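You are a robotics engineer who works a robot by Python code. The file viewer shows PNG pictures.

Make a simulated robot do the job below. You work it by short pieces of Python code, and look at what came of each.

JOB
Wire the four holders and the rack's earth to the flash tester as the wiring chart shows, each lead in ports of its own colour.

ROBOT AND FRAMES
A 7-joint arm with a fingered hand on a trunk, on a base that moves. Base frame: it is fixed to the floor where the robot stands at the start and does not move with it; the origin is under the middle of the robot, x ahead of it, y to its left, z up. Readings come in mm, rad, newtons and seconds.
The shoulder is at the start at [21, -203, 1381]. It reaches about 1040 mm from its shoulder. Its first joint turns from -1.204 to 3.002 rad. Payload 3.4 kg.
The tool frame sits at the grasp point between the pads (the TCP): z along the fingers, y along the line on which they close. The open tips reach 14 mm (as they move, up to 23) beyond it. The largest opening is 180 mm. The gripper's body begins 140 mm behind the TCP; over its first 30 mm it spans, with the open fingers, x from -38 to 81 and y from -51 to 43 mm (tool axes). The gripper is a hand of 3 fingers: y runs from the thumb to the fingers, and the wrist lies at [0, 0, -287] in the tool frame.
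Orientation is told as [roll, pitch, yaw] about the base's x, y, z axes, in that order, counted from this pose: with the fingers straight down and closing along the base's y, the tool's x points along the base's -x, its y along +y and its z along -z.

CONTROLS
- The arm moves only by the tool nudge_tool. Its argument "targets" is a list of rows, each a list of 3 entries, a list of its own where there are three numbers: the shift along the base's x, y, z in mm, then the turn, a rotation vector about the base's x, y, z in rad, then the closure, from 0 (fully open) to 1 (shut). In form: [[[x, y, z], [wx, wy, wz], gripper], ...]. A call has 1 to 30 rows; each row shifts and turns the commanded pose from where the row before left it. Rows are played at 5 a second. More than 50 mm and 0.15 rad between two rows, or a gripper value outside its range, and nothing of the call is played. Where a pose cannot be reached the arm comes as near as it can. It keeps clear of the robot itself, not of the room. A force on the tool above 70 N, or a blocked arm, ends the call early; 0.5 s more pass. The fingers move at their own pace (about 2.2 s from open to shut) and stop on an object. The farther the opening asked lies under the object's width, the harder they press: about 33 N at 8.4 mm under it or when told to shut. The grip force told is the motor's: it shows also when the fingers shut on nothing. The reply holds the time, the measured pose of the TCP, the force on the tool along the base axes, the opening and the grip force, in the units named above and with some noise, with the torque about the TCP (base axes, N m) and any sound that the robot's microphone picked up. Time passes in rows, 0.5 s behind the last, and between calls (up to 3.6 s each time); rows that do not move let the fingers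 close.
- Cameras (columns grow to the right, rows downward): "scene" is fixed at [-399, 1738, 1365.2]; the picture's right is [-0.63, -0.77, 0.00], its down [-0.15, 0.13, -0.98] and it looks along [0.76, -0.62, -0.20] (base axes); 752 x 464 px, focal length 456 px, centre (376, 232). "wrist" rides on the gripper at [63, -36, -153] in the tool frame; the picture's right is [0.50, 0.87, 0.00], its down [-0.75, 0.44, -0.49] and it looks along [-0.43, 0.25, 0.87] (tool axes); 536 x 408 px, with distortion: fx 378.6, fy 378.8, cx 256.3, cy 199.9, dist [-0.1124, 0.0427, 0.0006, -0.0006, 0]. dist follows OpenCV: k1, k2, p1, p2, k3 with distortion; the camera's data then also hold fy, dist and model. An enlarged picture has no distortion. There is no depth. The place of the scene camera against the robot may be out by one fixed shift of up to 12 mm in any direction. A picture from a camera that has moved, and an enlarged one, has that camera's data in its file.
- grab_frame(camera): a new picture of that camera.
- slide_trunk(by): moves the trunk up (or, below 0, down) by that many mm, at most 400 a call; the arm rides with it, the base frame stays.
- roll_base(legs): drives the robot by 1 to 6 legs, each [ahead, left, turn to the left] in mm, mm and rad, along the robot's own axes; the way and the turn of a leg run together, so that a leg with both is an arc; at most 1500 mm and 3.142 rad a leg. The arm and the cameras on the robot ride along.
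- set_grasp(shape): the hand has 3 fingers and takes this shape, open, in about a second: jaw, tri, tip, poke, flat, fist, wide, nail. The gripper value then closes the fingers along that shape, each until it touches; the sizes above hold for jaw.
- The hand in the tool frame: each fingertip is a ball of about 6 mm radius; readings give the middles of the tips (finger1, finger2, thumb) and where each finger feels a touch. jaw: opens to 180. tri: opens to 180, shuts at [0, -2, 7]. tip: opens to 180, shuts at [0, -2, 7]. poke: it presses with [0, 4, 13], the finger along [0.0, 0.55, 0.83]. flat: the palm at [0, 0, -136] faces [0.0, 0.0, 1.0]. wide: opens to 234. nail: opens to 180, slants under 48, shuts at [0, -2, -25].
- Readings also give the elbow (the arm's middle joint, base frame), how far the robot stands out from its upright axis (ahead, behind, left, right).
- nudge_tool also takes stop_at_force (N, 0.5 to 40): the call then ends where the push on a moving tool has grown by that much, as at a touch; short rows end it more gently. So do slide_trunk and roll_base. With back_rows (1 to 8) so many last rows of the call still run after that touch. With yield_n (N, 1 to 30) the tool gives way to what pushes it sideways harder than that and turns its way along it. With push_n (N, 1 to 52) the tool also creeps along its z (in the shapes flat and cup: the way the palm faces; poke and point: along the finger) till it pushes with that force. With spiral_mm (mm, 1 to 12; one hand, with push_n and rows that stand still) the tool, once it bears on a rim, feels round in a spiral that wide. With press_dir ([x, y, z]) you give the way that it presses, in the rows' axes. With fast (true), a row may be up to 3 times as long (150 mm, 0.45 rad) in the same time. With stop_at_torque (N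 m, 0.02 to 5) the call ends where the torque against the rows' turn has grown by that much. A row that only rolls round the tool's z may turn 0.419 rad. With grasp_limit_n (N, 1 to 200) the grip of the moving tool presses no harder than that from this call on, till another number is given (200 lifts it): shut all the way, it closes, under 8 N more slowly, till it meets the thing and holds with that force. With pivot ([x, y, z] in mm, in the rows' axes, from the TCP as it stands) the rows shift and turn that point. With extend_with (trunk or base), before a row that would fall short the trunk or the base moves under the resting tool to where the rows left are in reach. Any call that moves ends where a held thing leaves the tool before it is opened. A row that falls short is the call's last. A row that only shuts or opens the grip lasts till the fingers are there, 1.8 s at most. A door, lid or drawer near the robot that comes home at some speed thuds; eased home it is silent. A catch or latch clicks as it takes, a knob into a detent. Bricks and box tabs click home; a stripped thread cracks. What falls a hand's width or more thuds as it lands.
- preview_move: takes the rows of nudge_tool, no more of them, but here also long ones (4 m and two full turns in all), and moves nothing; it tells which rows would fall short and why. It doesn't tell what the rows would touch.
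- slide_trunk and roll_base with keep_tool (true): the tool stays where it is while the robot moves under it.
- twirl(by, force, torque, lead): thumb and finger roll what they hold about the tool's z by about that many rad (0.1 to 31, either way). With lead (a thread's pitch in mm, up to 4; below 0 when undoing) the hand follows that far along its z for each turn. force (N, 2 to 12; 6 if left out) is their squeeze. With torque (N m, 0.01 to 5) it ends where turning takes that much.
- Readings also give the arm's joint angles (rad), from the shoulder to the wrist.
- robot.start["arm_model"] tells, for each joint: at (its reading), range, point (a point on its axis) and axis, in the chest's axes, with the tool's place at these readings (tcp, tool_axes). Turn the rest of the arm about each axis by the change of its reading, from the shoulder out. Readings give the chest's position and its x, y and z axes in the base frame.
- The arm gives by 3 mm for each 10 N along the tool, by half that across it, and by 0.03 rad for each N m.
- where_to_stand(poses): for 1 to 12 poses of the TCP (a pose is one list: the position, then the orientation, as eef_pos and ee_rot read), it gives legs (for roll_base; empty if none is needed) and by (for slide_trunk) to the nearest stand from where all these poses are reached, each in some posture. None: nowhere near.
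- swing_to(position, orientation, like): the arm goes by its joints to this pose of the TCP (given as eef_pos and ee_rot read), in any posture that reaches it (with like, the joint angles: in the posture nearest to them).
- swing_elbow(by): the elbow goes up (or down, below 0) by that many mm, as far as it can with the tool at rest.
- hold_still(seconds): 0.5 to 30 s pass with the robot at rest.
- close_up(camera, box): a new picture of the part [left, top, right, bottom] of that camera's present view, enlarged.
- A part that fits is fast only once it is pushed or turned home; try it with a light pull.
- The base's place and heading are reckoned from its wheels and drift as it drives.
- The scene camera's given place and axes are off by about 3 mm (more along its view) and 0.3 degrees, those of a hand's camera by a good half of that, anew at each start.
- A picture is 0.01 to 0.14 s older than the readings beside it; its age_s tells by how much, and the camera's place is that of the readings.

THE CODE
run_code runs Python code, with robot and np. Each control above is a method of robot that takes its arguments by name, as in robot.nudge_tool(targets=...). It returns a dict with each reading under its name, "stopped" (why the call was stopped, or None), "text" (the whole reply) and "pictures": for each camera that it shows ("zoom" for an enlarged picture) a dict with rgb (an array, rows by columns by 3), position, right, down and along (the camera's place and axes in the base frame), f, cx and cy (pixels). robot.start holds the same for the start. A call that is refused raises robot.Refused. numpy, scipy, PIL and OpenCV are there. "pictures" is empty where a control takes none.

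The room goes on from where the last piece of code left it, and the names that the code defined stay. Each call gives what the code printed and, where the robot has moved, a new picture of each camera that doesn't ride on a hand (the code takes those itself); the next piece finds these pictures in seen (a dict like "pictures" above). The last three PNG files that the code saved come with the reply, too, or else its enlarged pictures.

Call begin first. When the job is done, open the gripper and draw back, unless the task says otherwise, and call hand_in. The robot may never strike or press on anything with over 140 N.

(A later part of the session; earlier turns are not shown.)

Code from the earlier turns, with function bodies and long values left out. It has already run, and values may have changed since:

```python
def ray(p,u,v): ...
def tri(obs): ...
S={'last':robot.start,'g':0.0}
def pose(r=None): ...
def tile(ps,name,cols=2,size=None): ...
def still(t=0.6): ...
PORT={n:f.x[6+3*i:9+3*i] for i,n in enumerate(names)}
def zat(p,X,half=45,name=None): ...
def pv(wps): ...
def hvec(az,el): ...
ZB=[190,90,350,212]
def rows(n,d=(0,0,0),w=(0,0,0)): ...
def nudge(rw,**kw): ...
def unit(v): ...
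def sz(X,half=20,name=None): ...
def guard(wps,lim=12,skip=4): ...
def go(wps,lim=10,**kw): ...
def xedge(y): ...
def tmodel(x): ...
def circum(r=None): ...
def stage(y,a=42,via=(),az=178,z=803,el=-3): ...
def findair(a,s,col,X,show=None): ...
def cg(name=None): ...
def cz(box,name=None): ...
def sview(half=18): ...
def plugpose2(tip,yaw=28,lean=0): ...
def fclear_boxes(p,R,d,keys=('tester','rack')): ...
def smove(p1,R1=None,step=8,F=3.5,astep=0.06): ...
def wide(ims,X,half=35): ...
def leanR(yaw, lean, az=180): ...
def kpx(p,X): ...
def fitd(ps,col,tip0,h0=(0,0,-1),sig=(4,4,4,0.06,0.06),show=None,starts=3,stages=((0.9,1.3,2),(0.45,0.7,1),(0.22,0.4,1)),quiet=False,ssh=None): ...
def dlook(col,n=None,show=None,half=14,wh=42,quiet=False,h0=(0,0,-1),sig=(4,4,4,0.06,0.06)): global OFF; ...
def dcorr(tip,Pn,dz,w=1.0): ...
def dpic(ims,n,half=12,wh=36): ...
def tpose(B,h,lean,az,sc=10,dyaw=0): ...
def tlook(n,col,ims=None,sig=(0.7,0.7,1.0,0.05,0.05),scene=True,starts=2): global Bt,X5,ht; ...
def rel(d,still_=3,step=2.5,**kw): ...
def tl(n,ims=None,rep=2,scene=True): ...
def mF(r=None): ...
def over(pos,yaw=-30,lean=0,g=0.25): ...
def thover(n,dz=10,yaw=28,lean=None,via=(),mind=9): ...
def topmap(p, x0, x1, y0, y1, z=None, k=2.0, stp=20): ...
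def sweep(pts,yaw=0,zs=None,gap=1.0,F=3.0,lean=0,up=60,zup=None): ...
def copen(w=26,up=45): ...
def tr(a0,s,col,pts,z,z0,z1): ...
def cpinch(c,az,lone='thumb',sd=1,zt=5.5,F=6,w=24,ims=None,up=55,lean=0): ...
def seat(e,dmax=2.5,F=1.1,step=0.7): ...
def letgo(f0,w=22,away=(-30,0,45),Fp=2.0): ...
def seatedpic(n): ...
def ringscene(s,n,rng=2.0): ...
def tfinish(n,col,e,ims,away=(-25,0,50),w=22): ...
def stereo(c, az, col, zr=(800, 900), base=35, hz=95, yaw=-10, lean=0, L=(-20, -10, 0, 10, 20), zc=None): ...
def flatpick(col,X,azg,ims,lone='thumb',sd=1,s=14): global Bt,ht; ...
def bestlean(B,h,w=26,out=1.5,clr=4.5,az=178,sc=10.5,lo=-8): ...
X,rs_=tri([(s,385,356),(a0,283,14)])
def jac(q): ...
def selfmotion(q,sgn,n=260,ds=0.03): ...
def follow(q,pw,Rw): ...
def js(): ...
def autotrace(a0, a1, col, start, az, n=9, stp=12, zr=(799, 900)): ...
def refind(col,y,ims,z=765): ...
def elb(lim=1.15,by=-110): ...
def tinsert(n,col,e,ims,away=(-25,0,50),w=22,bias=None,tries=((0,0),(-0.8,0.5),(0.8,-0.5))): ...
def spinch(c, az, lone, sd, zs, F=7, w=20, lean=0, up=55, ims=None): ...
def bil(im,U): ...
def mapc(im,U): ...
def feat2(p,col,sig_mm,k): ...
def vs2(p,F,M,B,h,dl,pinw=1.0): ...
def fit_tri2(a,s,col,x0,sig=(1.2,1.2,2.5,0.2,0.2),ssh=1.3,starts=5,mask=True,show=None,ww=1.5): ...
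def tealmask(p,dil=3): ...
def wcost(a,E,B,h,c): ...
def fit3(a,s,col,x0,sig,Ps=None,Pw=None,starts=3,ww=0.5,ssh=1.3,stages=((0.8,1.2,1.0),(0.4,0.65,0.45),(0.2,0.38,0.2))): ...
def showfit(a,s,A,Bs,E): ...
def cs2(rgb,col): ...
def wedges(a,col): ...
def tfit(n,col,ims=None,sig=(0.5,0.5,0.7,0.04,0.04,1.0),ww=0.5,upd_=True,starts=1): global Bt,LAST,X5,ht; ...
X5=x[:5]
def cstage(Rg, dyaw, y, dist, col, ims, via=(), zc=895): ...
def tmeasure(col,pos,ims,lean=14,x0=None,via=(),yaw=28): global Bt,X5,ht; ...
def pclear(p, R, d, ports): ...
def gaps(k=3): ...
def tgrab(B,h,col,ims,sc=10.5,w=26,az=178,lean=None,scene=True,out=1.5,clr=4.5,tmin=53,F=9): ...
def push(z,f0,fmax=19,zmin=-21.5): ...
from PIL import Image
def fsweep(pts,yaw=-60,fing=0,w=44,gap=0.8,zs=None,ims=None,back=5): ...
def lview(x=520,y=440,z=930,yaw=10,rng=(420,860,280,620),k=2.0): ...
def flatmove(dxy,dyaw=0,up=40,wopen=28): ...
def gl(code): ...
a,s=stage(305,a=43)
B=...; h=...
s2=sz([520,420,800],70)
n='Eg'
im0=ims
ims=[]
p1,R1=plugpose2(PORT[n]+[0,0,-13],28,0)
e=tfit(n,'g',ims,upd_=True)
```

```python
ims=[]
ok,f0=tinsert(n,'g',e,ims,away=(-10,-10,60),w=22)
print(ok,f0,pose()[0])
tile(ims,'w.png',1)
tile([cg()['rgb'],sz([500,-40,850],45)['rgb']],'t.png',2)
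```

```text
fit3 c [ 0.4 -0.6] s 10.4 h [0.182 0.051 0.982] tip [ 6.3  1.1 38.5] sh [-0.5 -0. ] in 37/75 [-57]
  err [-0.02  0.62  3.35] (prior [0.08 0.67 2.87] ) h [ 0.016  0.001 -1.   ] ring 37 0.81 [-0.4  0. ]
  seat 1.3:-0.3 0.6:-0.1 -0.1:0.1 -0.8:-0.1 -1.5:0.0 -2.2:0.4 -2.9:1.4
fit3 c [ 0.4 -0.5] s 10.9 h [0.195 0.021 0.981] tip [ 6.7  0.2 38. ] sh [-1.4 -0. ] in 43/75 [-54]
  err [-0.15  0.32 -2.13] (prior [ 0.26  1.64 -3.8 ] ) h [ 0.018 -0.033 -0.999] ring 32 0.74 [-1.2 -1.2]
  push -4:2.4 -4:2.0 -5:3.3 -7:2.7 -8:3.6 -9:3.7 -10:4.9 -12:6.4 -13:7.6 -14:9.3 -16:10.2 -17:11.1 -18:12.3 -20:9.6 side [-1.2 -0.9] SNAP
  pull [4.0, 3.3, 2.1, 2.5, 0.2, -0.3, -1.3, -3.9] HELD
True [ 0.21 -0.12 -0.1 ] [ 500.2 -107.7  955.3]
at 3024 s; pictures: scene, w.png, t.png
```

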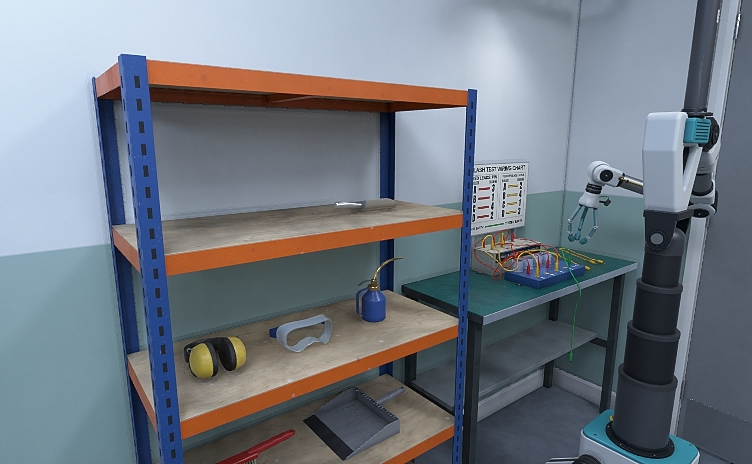

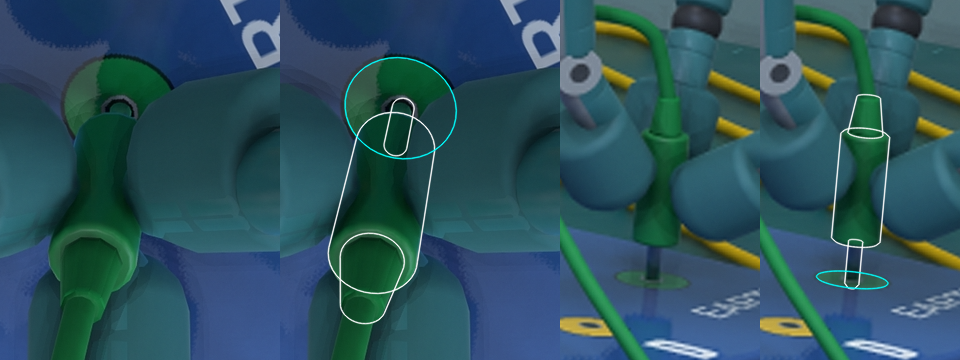

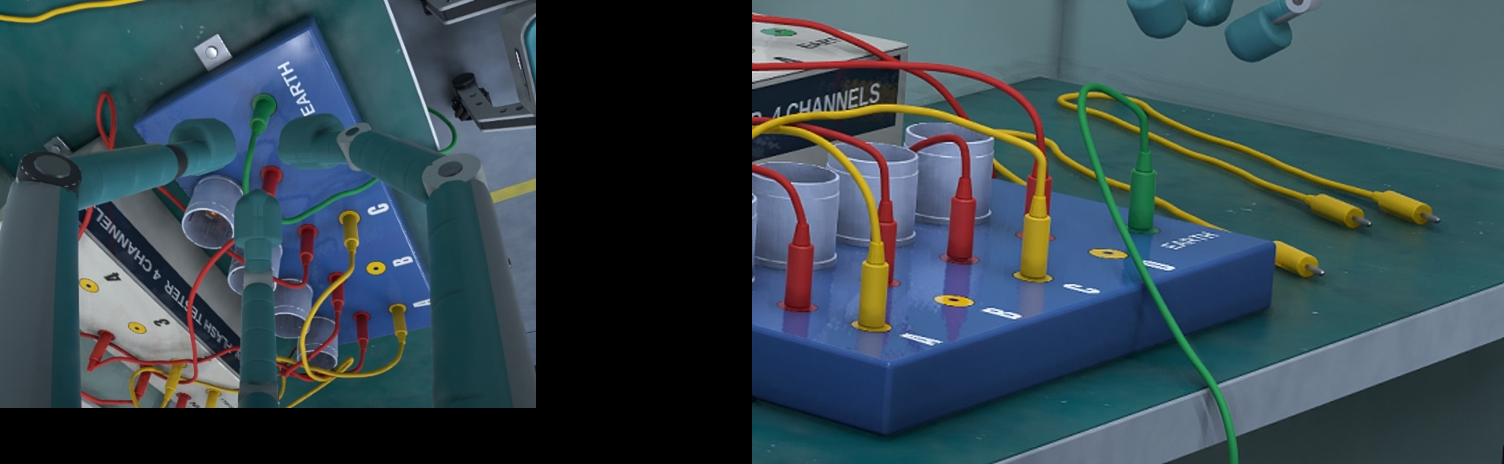

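```python
go([(np.array([540,-250,980.]),leanR(0,0))],g=1-130/180,step=25); elb(); still(0.6); a0=cg(); js()
go([(np.array([600,-300,1000.]),leanR(0,0))],step=25); elb(); still(0.6); a1=cg(); js()
tile([topmap(a0,400,860,-530,-80,k=2),topmap(a1,400,860,-530,-80,k=2)],'t.png',2)
s2=sz([420,0,640],75); Image.fromarray(s2['rgb']).save('b.png')
```

```text
[541.1, -250.3, 979.4] elbow [181.4, -305.0, 1205.3] [0.318, 1.066, -0.274, 1.902, 1.134, -1.789, -1.138] None
[600.9, -299.3, 1000.8] elbow [234.1, -292.2, 1222.3] [0.614, 1.018, -0.44, 1.614, 1.112, -1.815, -1.302] None
at 3029 s; pictures: scene, t.png, b.png
```

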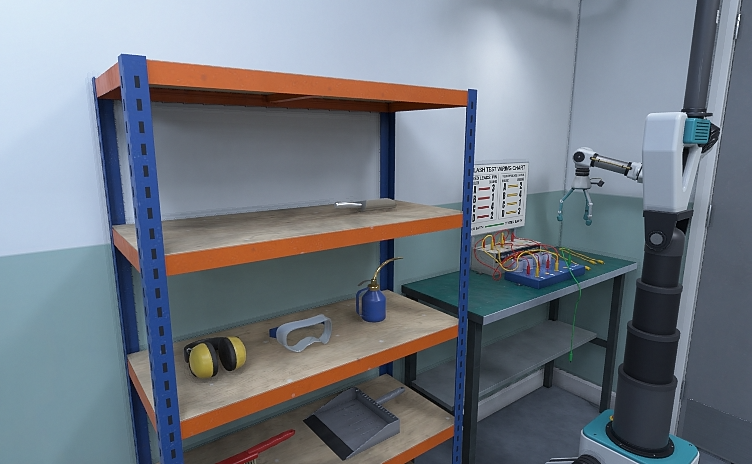

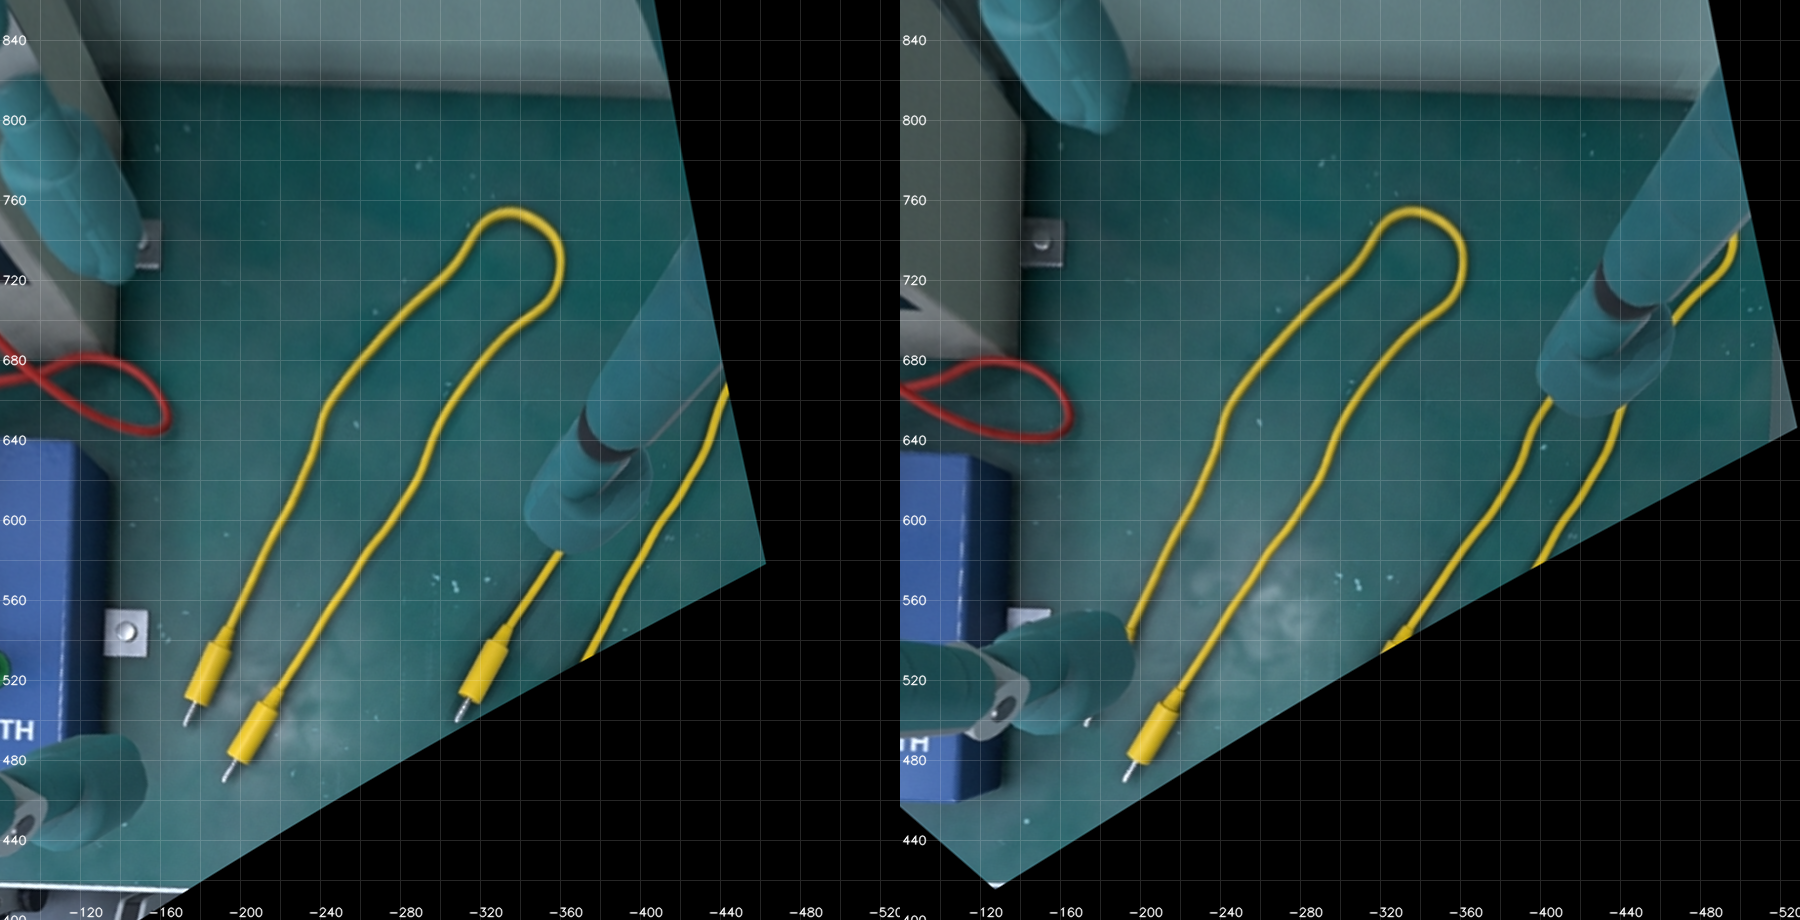

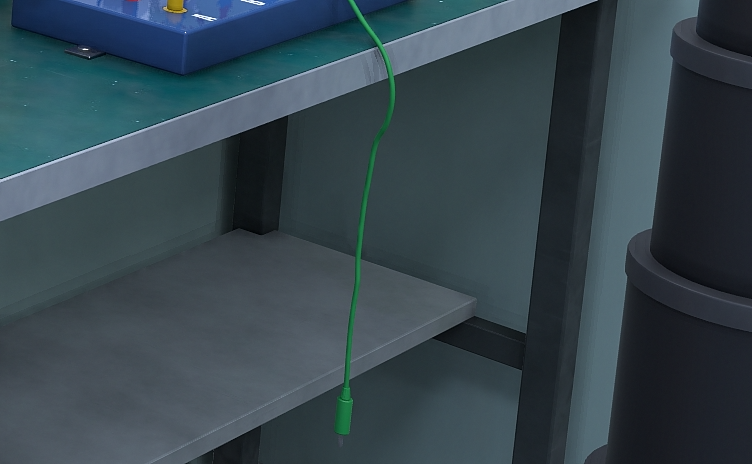

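```python
o,d=ray(s2,344,398)
for x in (400,410,420,430): print((o+d*(x-o[0])/d[0]).round(1))
o,d=ray(s2,393,95)
for x in (390,400,410,420): print((o+d*(x-o[0])/d[0]).round(1))
print(S['last']['stands out'],S['last']['trunk travel left (down, up)'],S['last']['chest position'],S['last']['robot x, y, heading'])
for ln in (15,26):
    Rg=leanR(28,ln)
    print(ln,pv([(np.array([400,-150,960.]),leanR(10,0)),(np.array([370,0,850.]),Rg),(np.array([370,0,700.]),Rg),(np.array([380,0,600.]),Rg),(np.array([400,0,480.]),Rg)]))
```

```text
[400.   69.8 524.2]
[410.   48.9 513.8]
[420.   28.  503.3]
[430.    7.2 492.9]
[390.   57.  777.5]
[400.   35.7 770.1]
[410.   14.4 762.7]
[420.   -6.9 755.3]
[612.0, 273.0, 261.0, 619.0] [-485.0, 58.0] [73.7, 221.5, 1378.2] [68.6, 231.7, -0.002]
15 every row is in reach
26 every row is in reach
at 3029 s; pictures: scene
```

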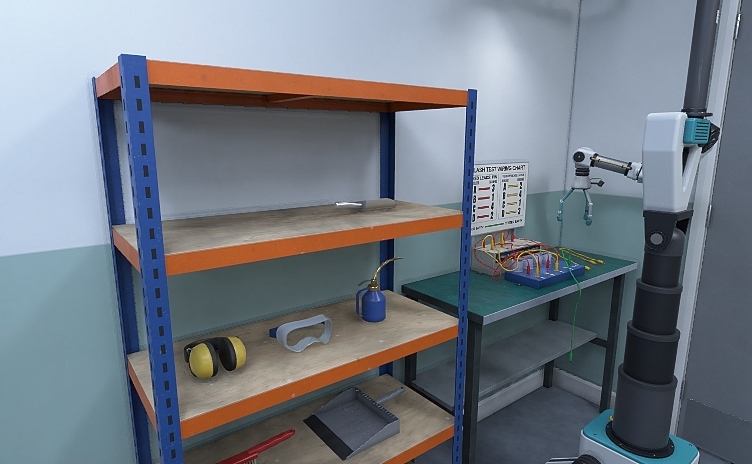

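```python
Rg=leanR(28,20,178)
wps=[(np.array([480,-230,990.]),leanR(10,0)),(np.array([385,-90,940.]),leanR(20,10)),(np.array([365,30,860.]),Rg),(np.array([362,35,700.]),Rg),(np.array([365,35,560.]),Rg)]
print(pv(wps),guard(wps,skip=0),guard(wps+[(np.array([415,35,500.]),Rg)],skip=0))
S['g']=1-34/180
for w_ in wps[:3]:
    go([w_],step=25); elb()
js()
for w_ in wps[3:]:
    smove(*w_,step=14,F=3); 
    if S['last']['stopped']: raise RuntimeError('stopped')
js(); still(1.0)
ims=[]; X=np.array([415,38,495.])
a=cg(); s=sz(X,20)
tile([a['rgb'],s['rgb']],'w.png',2)
```

```text
would fall short: row 2, 3 (row 2: joint 4 at its end (1 is at the shoulder); short by 42.0 mm and 0.052 rad; another posture of the arm reaches the last pose; with extend_with the robot looks for a place from which the rows are in reach) (20.05429545321664, 'table', array([363.,  33., 753.])) (20.05429545321664, 'table', array([363.,  33., 753.]))
[479.2, -226.8, 989.7] elbow [131.2, -299.3, 1172.5] [0.047, 1.0, 0.016, 2.135, 1.094, -1.915, -1.253] None
Traceback (most recent call last):
  File "code286", line 6, in <module>
    go([w_],step=25); elb()
    ~~^^^^^^^^^^^^^^
  File "code48", line 15, in go
    if 'fall short' in t: raise RuntimeError(t)
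                          ^^^^^^^^^^^^^^^^^^^^^
RuntimeError: would fall short: row 1 (row 1: joint 4, 6 at its end (1 is at the shoulder); short by 23.0 mm and 0.035 rad; another posture of the arm reaches the last pose; with extend_with the robot looks for a place from which the rows are in reach)
at 3032 s; pictures: scene
```

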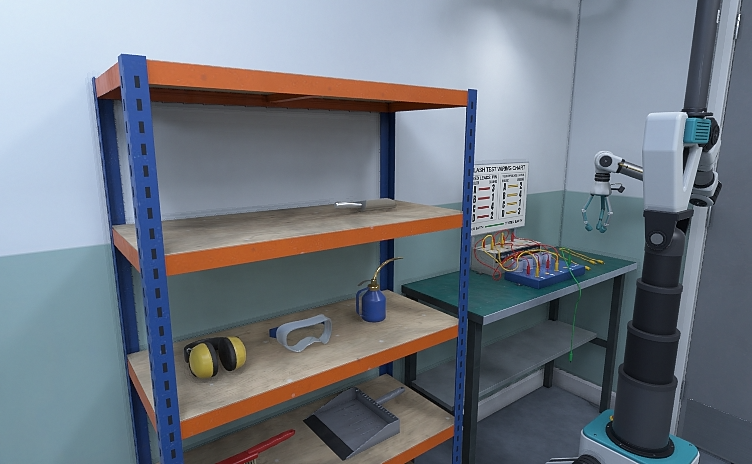

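```python
wps=[(np.array([420,-200,900.]),leanR(20,0)),(np.array([345,-120,830.]),leanR(28,0)),(np.array([335,-20,720.]),leanR(28,4,178)),(np.array([350,35,620.]),leanR(28,14,178)),(np.array([365,35,560.]),Rg)]
print(pv(wps),guard(wps,skip=0),guard(wps+[(np.array([415,35,500.]),Rg)],skip=0))
back=[(np.array([415,35,500.]),Rg),(np.array([385,20,560.]),Rg),(np.array([350,-20,660.]),leanR(28,10)),(np.array([345,-110,800.]),leanR(28,2)),(np.array([400,-170,920.]),leanR(28,2)),(np.array([520,-170,1020.]),leanR(28,6)),(np.array([700,-130,985.]),leanR(28,10))]
print(pv(wps+back),guard(wps+back,skip=0))
```

```text
every row is in reach (28.12635347559808, 'table', array([342.,   8., 670.])) (28.11499273912989, 'table', array([415.,  35., 500.]))
every row is in reach (19.578230067961528, 'table', array([348., -50., 707.]))
at 3032 s; pictures: scene
```

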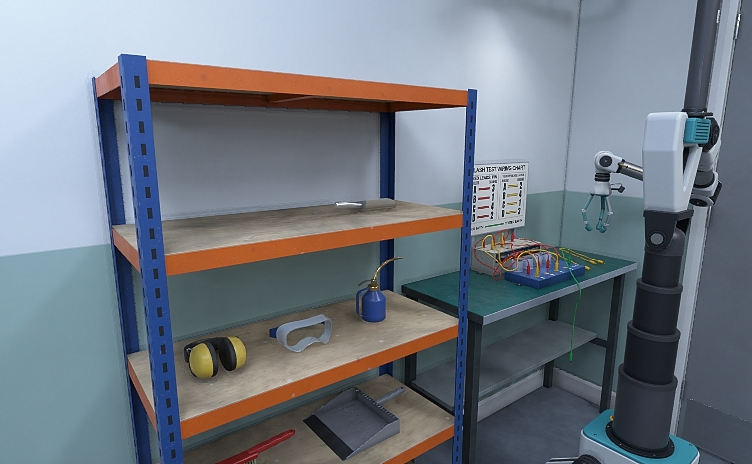

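```python
S['g']=1-34/180
go([wps[0]],step=25); elb()
for w_ in wps[1:]:
    smove(*w_,step=16,F=3); 
    if S['last']['stopped']: raise RuntimeError('stopped')
    js()
still(1.0)
ims=[]; X=np.array([415,38,495.])
a=cg(); s=sz(X,20)
tile([a['rgb'],s['rgb']],'w.png',2)
```

```text
[342.4, -121.1, 830.9] elbow [22.5, -283.0, 1165.7] [-0.454, 0.967, -0.209, 2.351, 0.681, -1.517, -1.337] None
[336.6, -20.7, 720.0] elbow [12.1, -202.8, 1079.1] [-0.347, 0.679, -0.557, 2.131, 0.278, -1.401, -1.297] None
[351.9, 35.7, 622.3] elbow [-6.5, -130.2, 1039.3] [-0.342, 0.475, -0.674, 1.787, -0.061, -1.065, -1.234] None
[363.2, 36.8, 556.3] elbow [-4.9, -98.8, 1025.9] [-0.328, 0.389, -0.665, 1.504, -0.234, -0.771, -1.145] None
at 3056 s; pictures: scene, w.png
```

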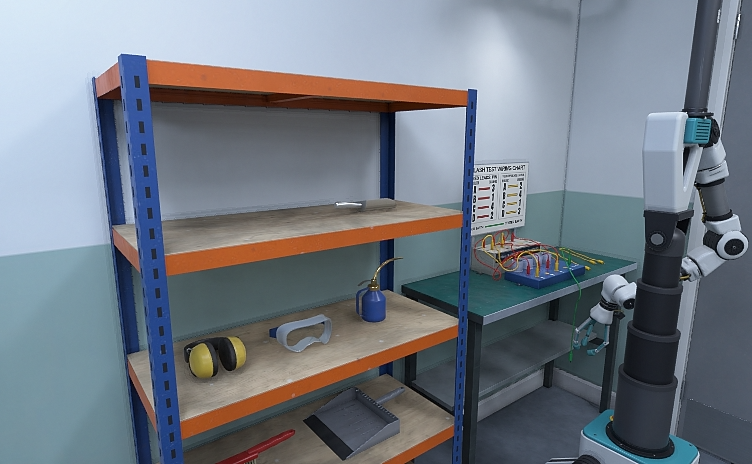

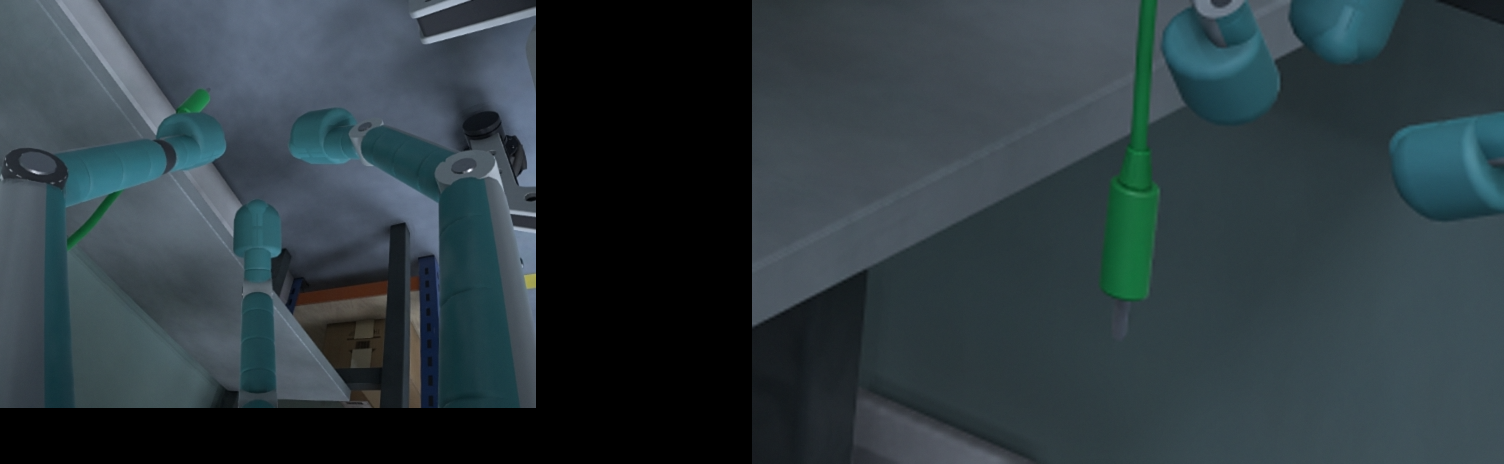

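```python
c,er=tri([(a,197,101),(s,1131-752,238)]); print(c,er)
smove(np.array([c[0]-45,c[1],c[2]+22]),Rg,step=10,F=2.5); still(1.0)
a0=cg(); a=zat(a0,c,60); s=sz(c,18)
ims=[]
h=unit(np.array([0.08,0,-1.]))
B,h=fitd([a,s],'g',c+28.5*h,h0=h,sig=(4,4,4,0.1,0.1),show=ims,starts=3)
print(B,h); tile(ims+[a0['rgb']],'w.png',3)
```

```text
[426.174   7.655 476.566] [2.7826432137818626, 2.7826432137818067]
fitd tip [428.33   9.89 450.81] h [ 0.009  0.01  -1.   ] scores [28, 30] [-58, -58, -57]
[427.94    9.473 493.802] [ 0.009  0.01  -1.   ]
at 3060 s; pictures: scene, w.png
```

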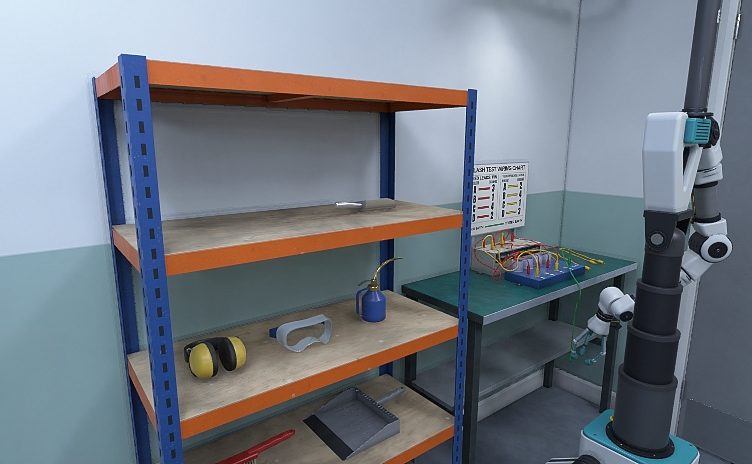

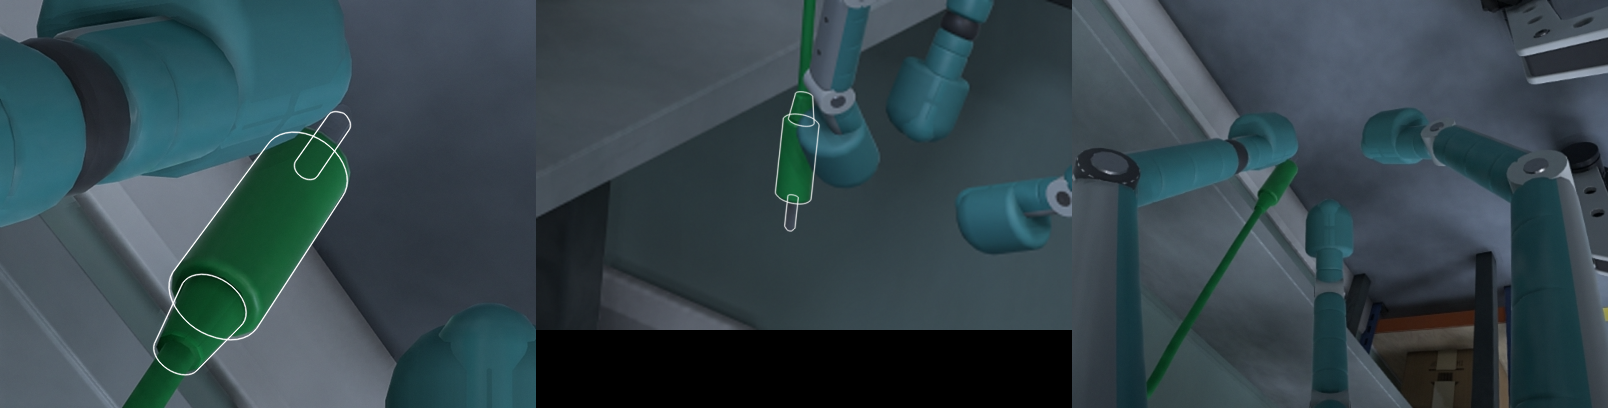

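```python
def tgrab2(B,h,col,ims,lean=20,sc=10.5,w=26,az=178,out=0.5,F=9):
    u=hvec(np.radians(az),0)
    def tp_(B,h):
        pg,Rg=tpose(B,h,lean,az,sc); return pg+u*out,Rg
    pg,Rg=tp_(B,h); print(guard([(pg,Rg)],skip=0),pv([(pg,Rg)]))
    S['g']=1-(w+4)/180
    smove(pg+u*20+[0,0,5],Rg,step=6,F=2.5); nudge(rows(3))
    a0=cg(); ps=[zat(a0,B+10*h,70),sz(B+12*h,18)]
    B,h=fitd(ps,col,B+43*h,h0=h,sig=(3,3,3,0.08,0.08),starts=2)
    S['g']=1-w/180
    pg,Rg=tp_(B,h); smove(pg,Rg,step=4,F=2.5)
    for tr_ in range(4):
        nudge(rows(4))
        a0=cg(); a=zat(a0,B+10*h,70); ps=[a,sz(B+12*h,18)]
        B,h=fitd(ps,col,B+43*h,h0=h,sig=(3,3,3,0.08,0.08),show=ims if tr_==0 else None,starts=2,quiet=True)
        d=a['tR'].T@(B+sc*h+u*out-a['tp'])-[0,0,6.5]; print('grip pt off',d.round(1),'h',h.round(2))
        if np.linalg.norm(d)>6.5 or S['last']['stopped']: raise RuntimeError('off')
        if np.linalg.norm(d)>1.6: rel(a['tR']@d*0.7,still_=2,stop_at_force=2.5)
        S['g']=1.0
        nudge(rows(8),grasp_limit_n=F); g=gaps(); print('  gaps',g,'w',S['last']['width'])
        if S['last']['width']<3.5: raise RuntimeError('empty?')
        if g.max()-g.min()<3.0 or tr_==3: break
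        S['g']=1-w/180; nudge(rows(10))
    p0,Ra=pose(); smove(p0+u*20+[0,0,25],Rg,step=6,F=2.5)
ims=[]
tgrab2(B,h,'g',ims)
print(gaps()); ims.append(cz(ZB)['rgb']); tile(ims,'w.png',3)
Image.fromarray(sview()['rgb']).save('b.png')
```

```text
(17.80034514879995, 'table', array([425.,  10., 489.])) every row is in reach
fitd tip [427.81  11.31 451.27] h [ 0.008  0.01  -1.   ] scores [23, 20] [-43, -43]
grip pt off [-1.2 -1.4  0.3] h [ 0.    0.02 -1.  ]
  gaps [17.8 19.3 16. ] w 6.0
grip pt off [2.2 0.1 0.7] h [ 0.01  0.04 -1.  ]
  gaps [17.9 17.3 15.2] w 7.3
[17.9 17.3 15.2]
at 3079 s; pictures: scene, w.png, b.png
```

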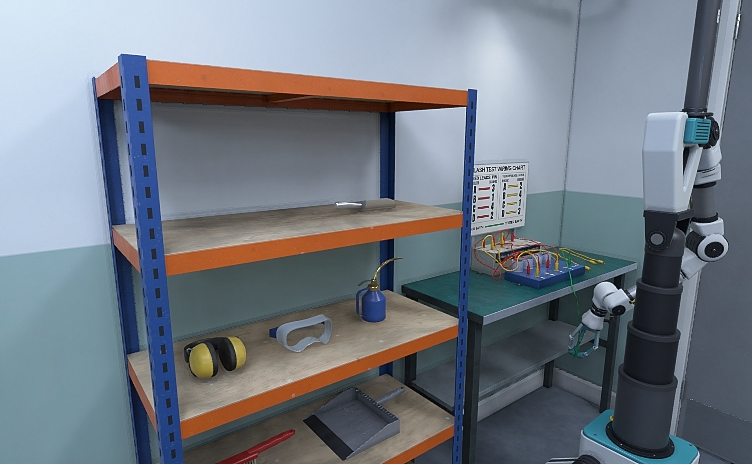

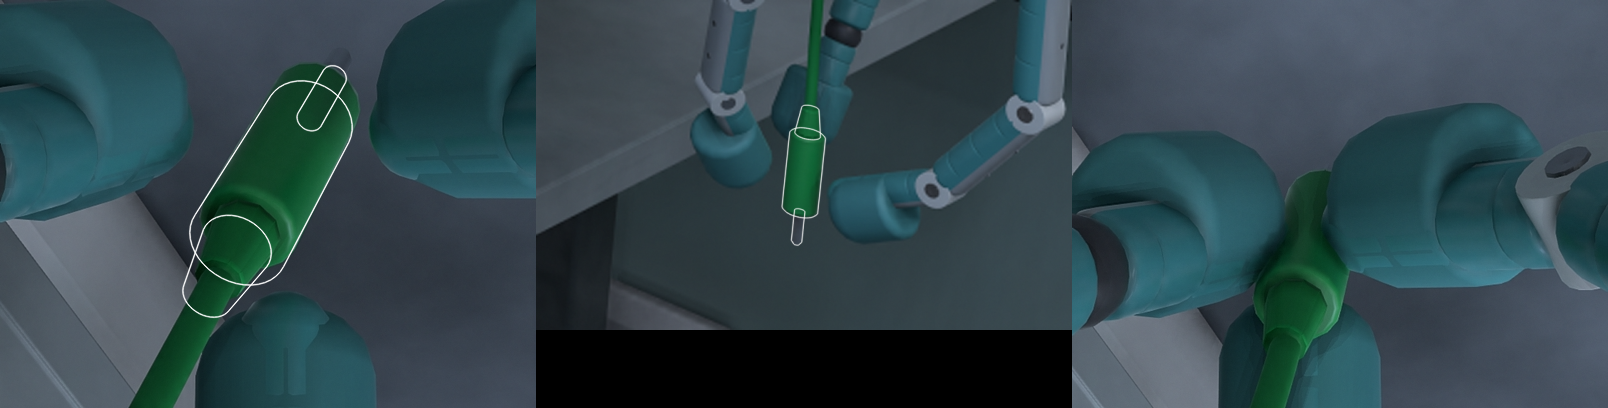

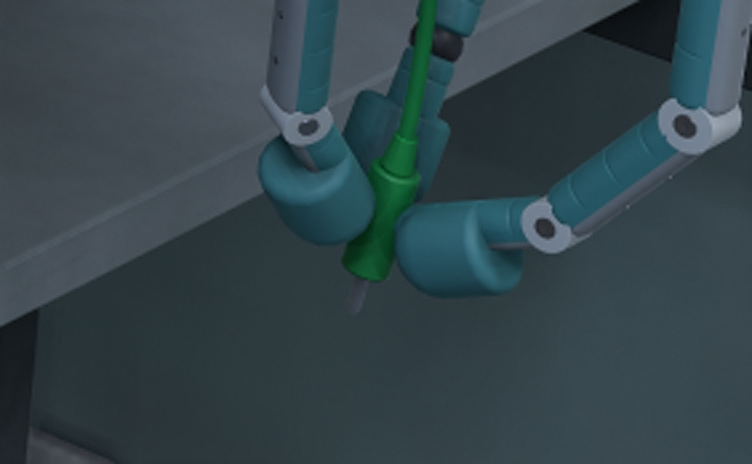

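```python
back=[(np.array([380,5,560.]),Rg),(np.array([342,-30,660.]),leanR(28,10)),(np.array([338,-130,800.]),leanR(28,2)),(np.array([400,-190,920.]),leanR(28,2)),(np.array([520,-220,1040.]),leanR(28,6))]
hi=[(np.array([600,-250,1230.]),leanR(28,10)),(np.array([680,-200,1100.]),leanR(28,10)),(np.array([715,-130,985.]),leanR(28,10))]
print(pv(back+hi),guard(back+hi,skip=0))
for i,w_ in enumerate(back):
    if i in (0,1,2): go([w_],step=12)
    else: smove(*w_,step=12,F=2.5)
    if S['last']['stopped']: raise RuntimeError('stopped')
    elb()
print(gaps()); js()
tile([cg()['rgb'],sz([500,-100,880],55)['rgb']],'t.png',2)
```

```text
every row is in reach (27.23528612632454, 'table', array([341., -63., 707.]))
[400.5, -190.3, 921.5] elbow [41.9, -299.4, 1181.8] [-0.394, 1.012, 0.127, 2.342, 0.96, -1.681, -1.478] None
[519.9, -220.7, 1039.7] elbow [172.0, -277.4, 1158.1] [0.211, 0.922, 0.026, 2.133, 1.059, -2.014, -1.585] None
[17.6 17.1 16.6]
[520.0, -220.7, 1039.6] elbow [168.6, -280.8, 1159.9] [0.213, 0.922, 0.023, 2.131, 1.058, -2.016, -1.585] None
at 3104 s; pictures: scene, t.png
```

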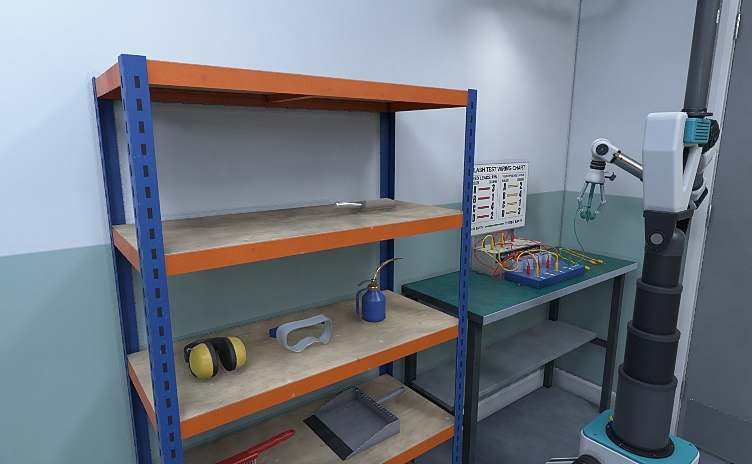

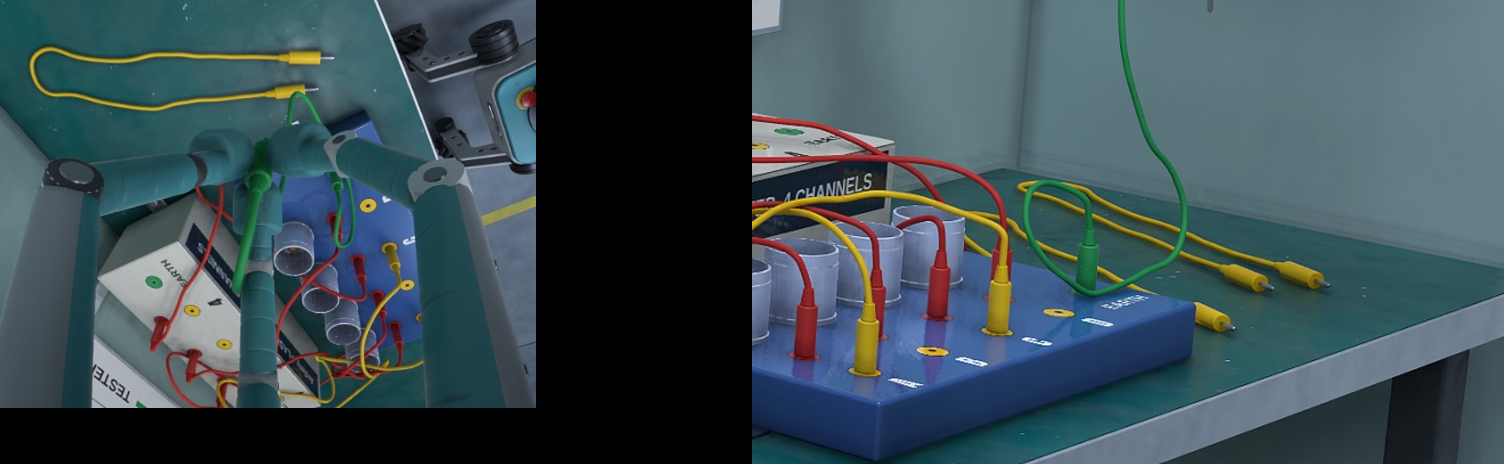

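```python
ims=[]
for w_ in [(np.array([590,-260,1130.]),leanR(28,8)),(np.array([630,-280,1190.]),leanR(28,10))]:
    smove(*w_,step=12,F=1.8); print(S['last']['stopped'],S['last'].get('mean force'))
    ims.append(sz([540,-130,960],70)['rgb'])
    if S['last']['stopped']: break
print(gaps()); js(); tile(ims,'t.png',2)
```

```text
None [0.41, -0.47, -0.21]
None [-0.16, 0.04, -0.56]
[17.6 17.1 16.6]
[629.0, -279.3, 1191.4] elbow [248.5, -316.1, 1313.6] [1.03, 1.169, -0.609, 1.751, 1.347, -1.883, -1.642] None
at 3114 s; pictures: scene, t.png
```

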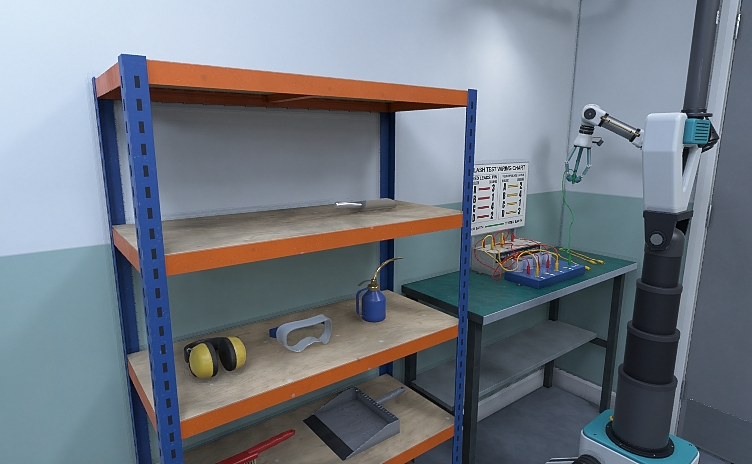

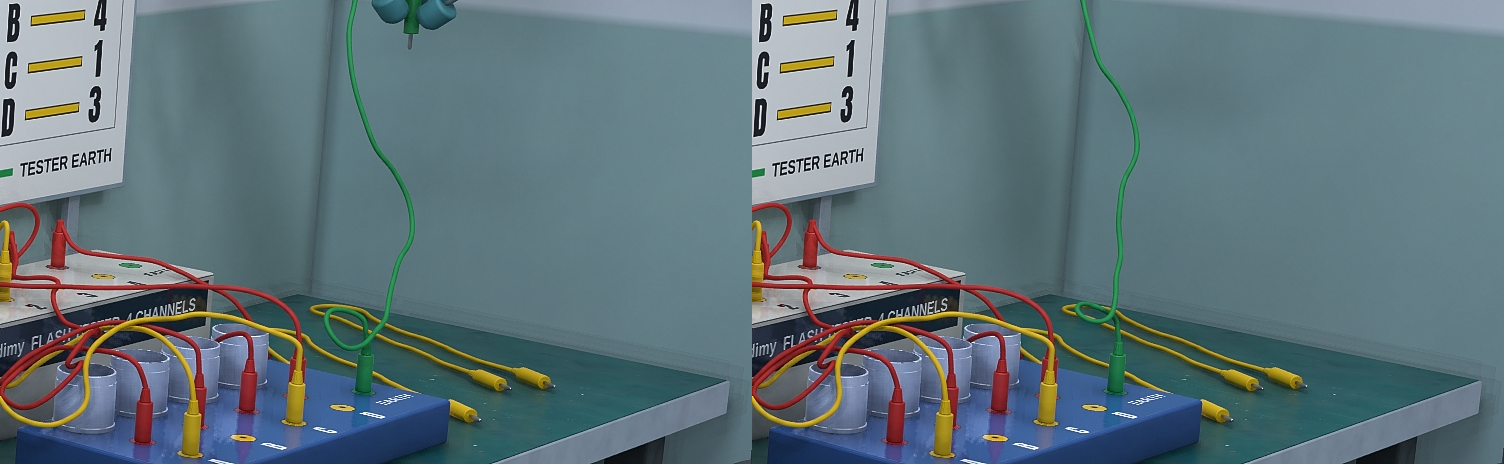

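```python
ims=[]; n='Tg'
smove(np.array([660,-285,1210.]),leanR(28,10),step=5,F=1.2); print(S['last']['stopped'],S['last'].get('mean force'),gaps())
ims.append(sz([540,-130,960],70)['rgb'])
for w_ in [(np.array([690,-230,1100.]),leanR(28,10)),(np.array([715,-135,985.]),leanR(28,10))]:
    smove(*w_,step=12,F=2.2)
    if S['last']['stopped']: break
    elb()
ims.append(sz([600,-130,900],60)['rgb']); ims.append(cg()['rgb'])
print(gaps()); js(); tile(ims,'t.png',2)
still(0.6)
x0=np.r_[circum(),11,0.2,0.1]
a=cz(ZB); s=sview()
x,A,Bs,E=fit3(a,s,'g',x0,(1.2,1.2,2.5,0.15,0.15),starts=3)
X5=x[:5]; Bt,ht=tmodel(X5); tile([showfit(a,s,A,Bs,E)],'w.png',1)
```

```text
None [0.22, -0.27, -0.16] [17.6 17.1 16.6]
[17.6 17.1 16.6]
[715.8, -136.0, 987.3] elbow [315.6, -247.1, 1236.4] [0.92, 0.862, -0.925, 1.614, 1.066, -1.555, -1.478] None
fit3 c [0.3 1.8] s 11.6 h [0.118 0.039 0.992] tip [ 4.   3.  37.6] sh [-0.2 -1.1] in 45/142 [-61, -61, -61]
at 3130 s; pictures: scene, t.png, w.png
```

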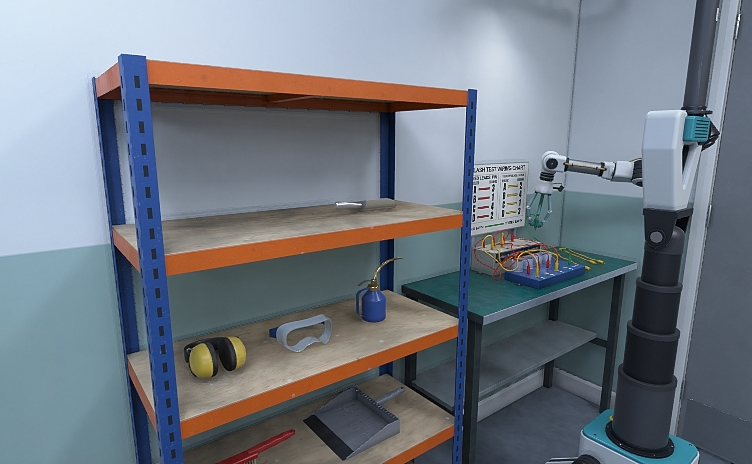

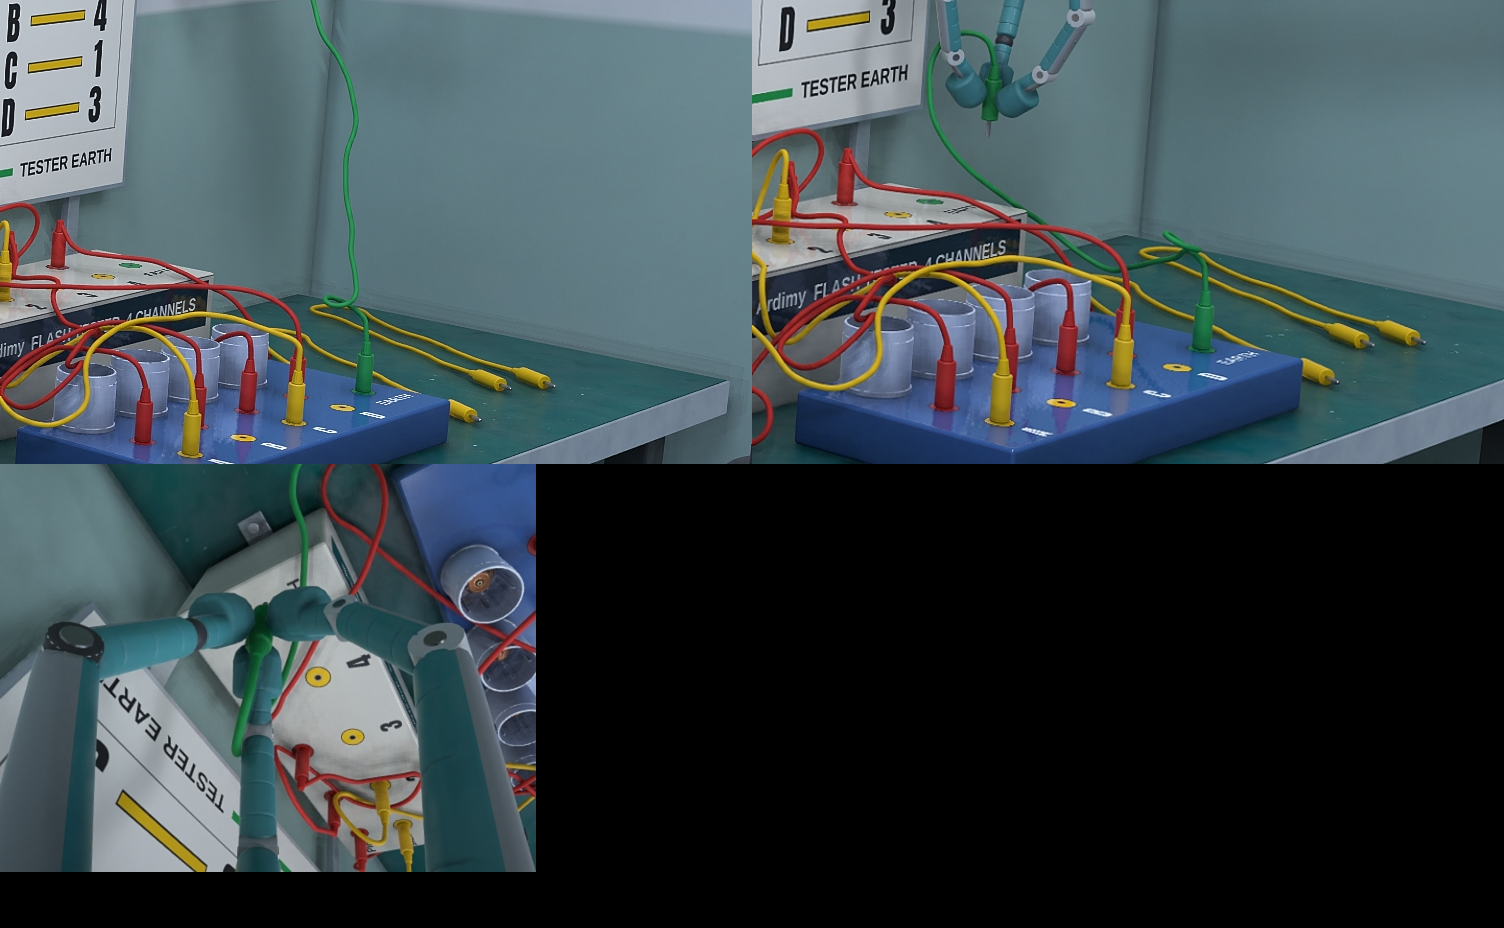

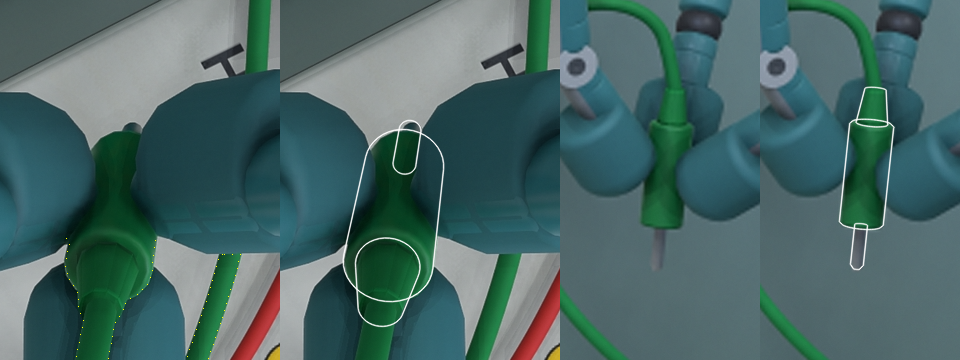

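```python
ims=[]
p1,R1=plugpose2(PORT[n]+[0,0,-13],28,0); print(pclear(p1,R1,11,['4r']),pclear(p1,R1,17,['4r']))
thover(n,dz=12,yaw=28)
e=tfit(n,'g',ims,upd_=True); print(gaps())
tile(ims,'w.png',1); tile([cg()['rgb'],sz([720,-100,920],30)['rgb']],'t.png',2)
```

```text
{'4r': 20.3} {'4r': 14.4}
lean 0 (28.140353761291976, 'chart', array([ 742., -105.,  952.])) {'tester': 6.7, 'rack': 115.8, 'holders': 109.0}
fit3 c [0.7 2.1] s 11.8 h [0.122 0.065 0.99 ] tip [ 4.5  4.1 37.4] sh [ 0. -0.] in 41/120 [-57]
  err [ 0.5   1.55 12.74] (prior [ 1.46  0.73 12.62] ) h [-0.012  0.027 -1.   ] ring 53 0.43 [ 0.2 -0.5]
[17.6 17.1 16.6]
at 3136 s; pictures: scene, w.png, t.png
```

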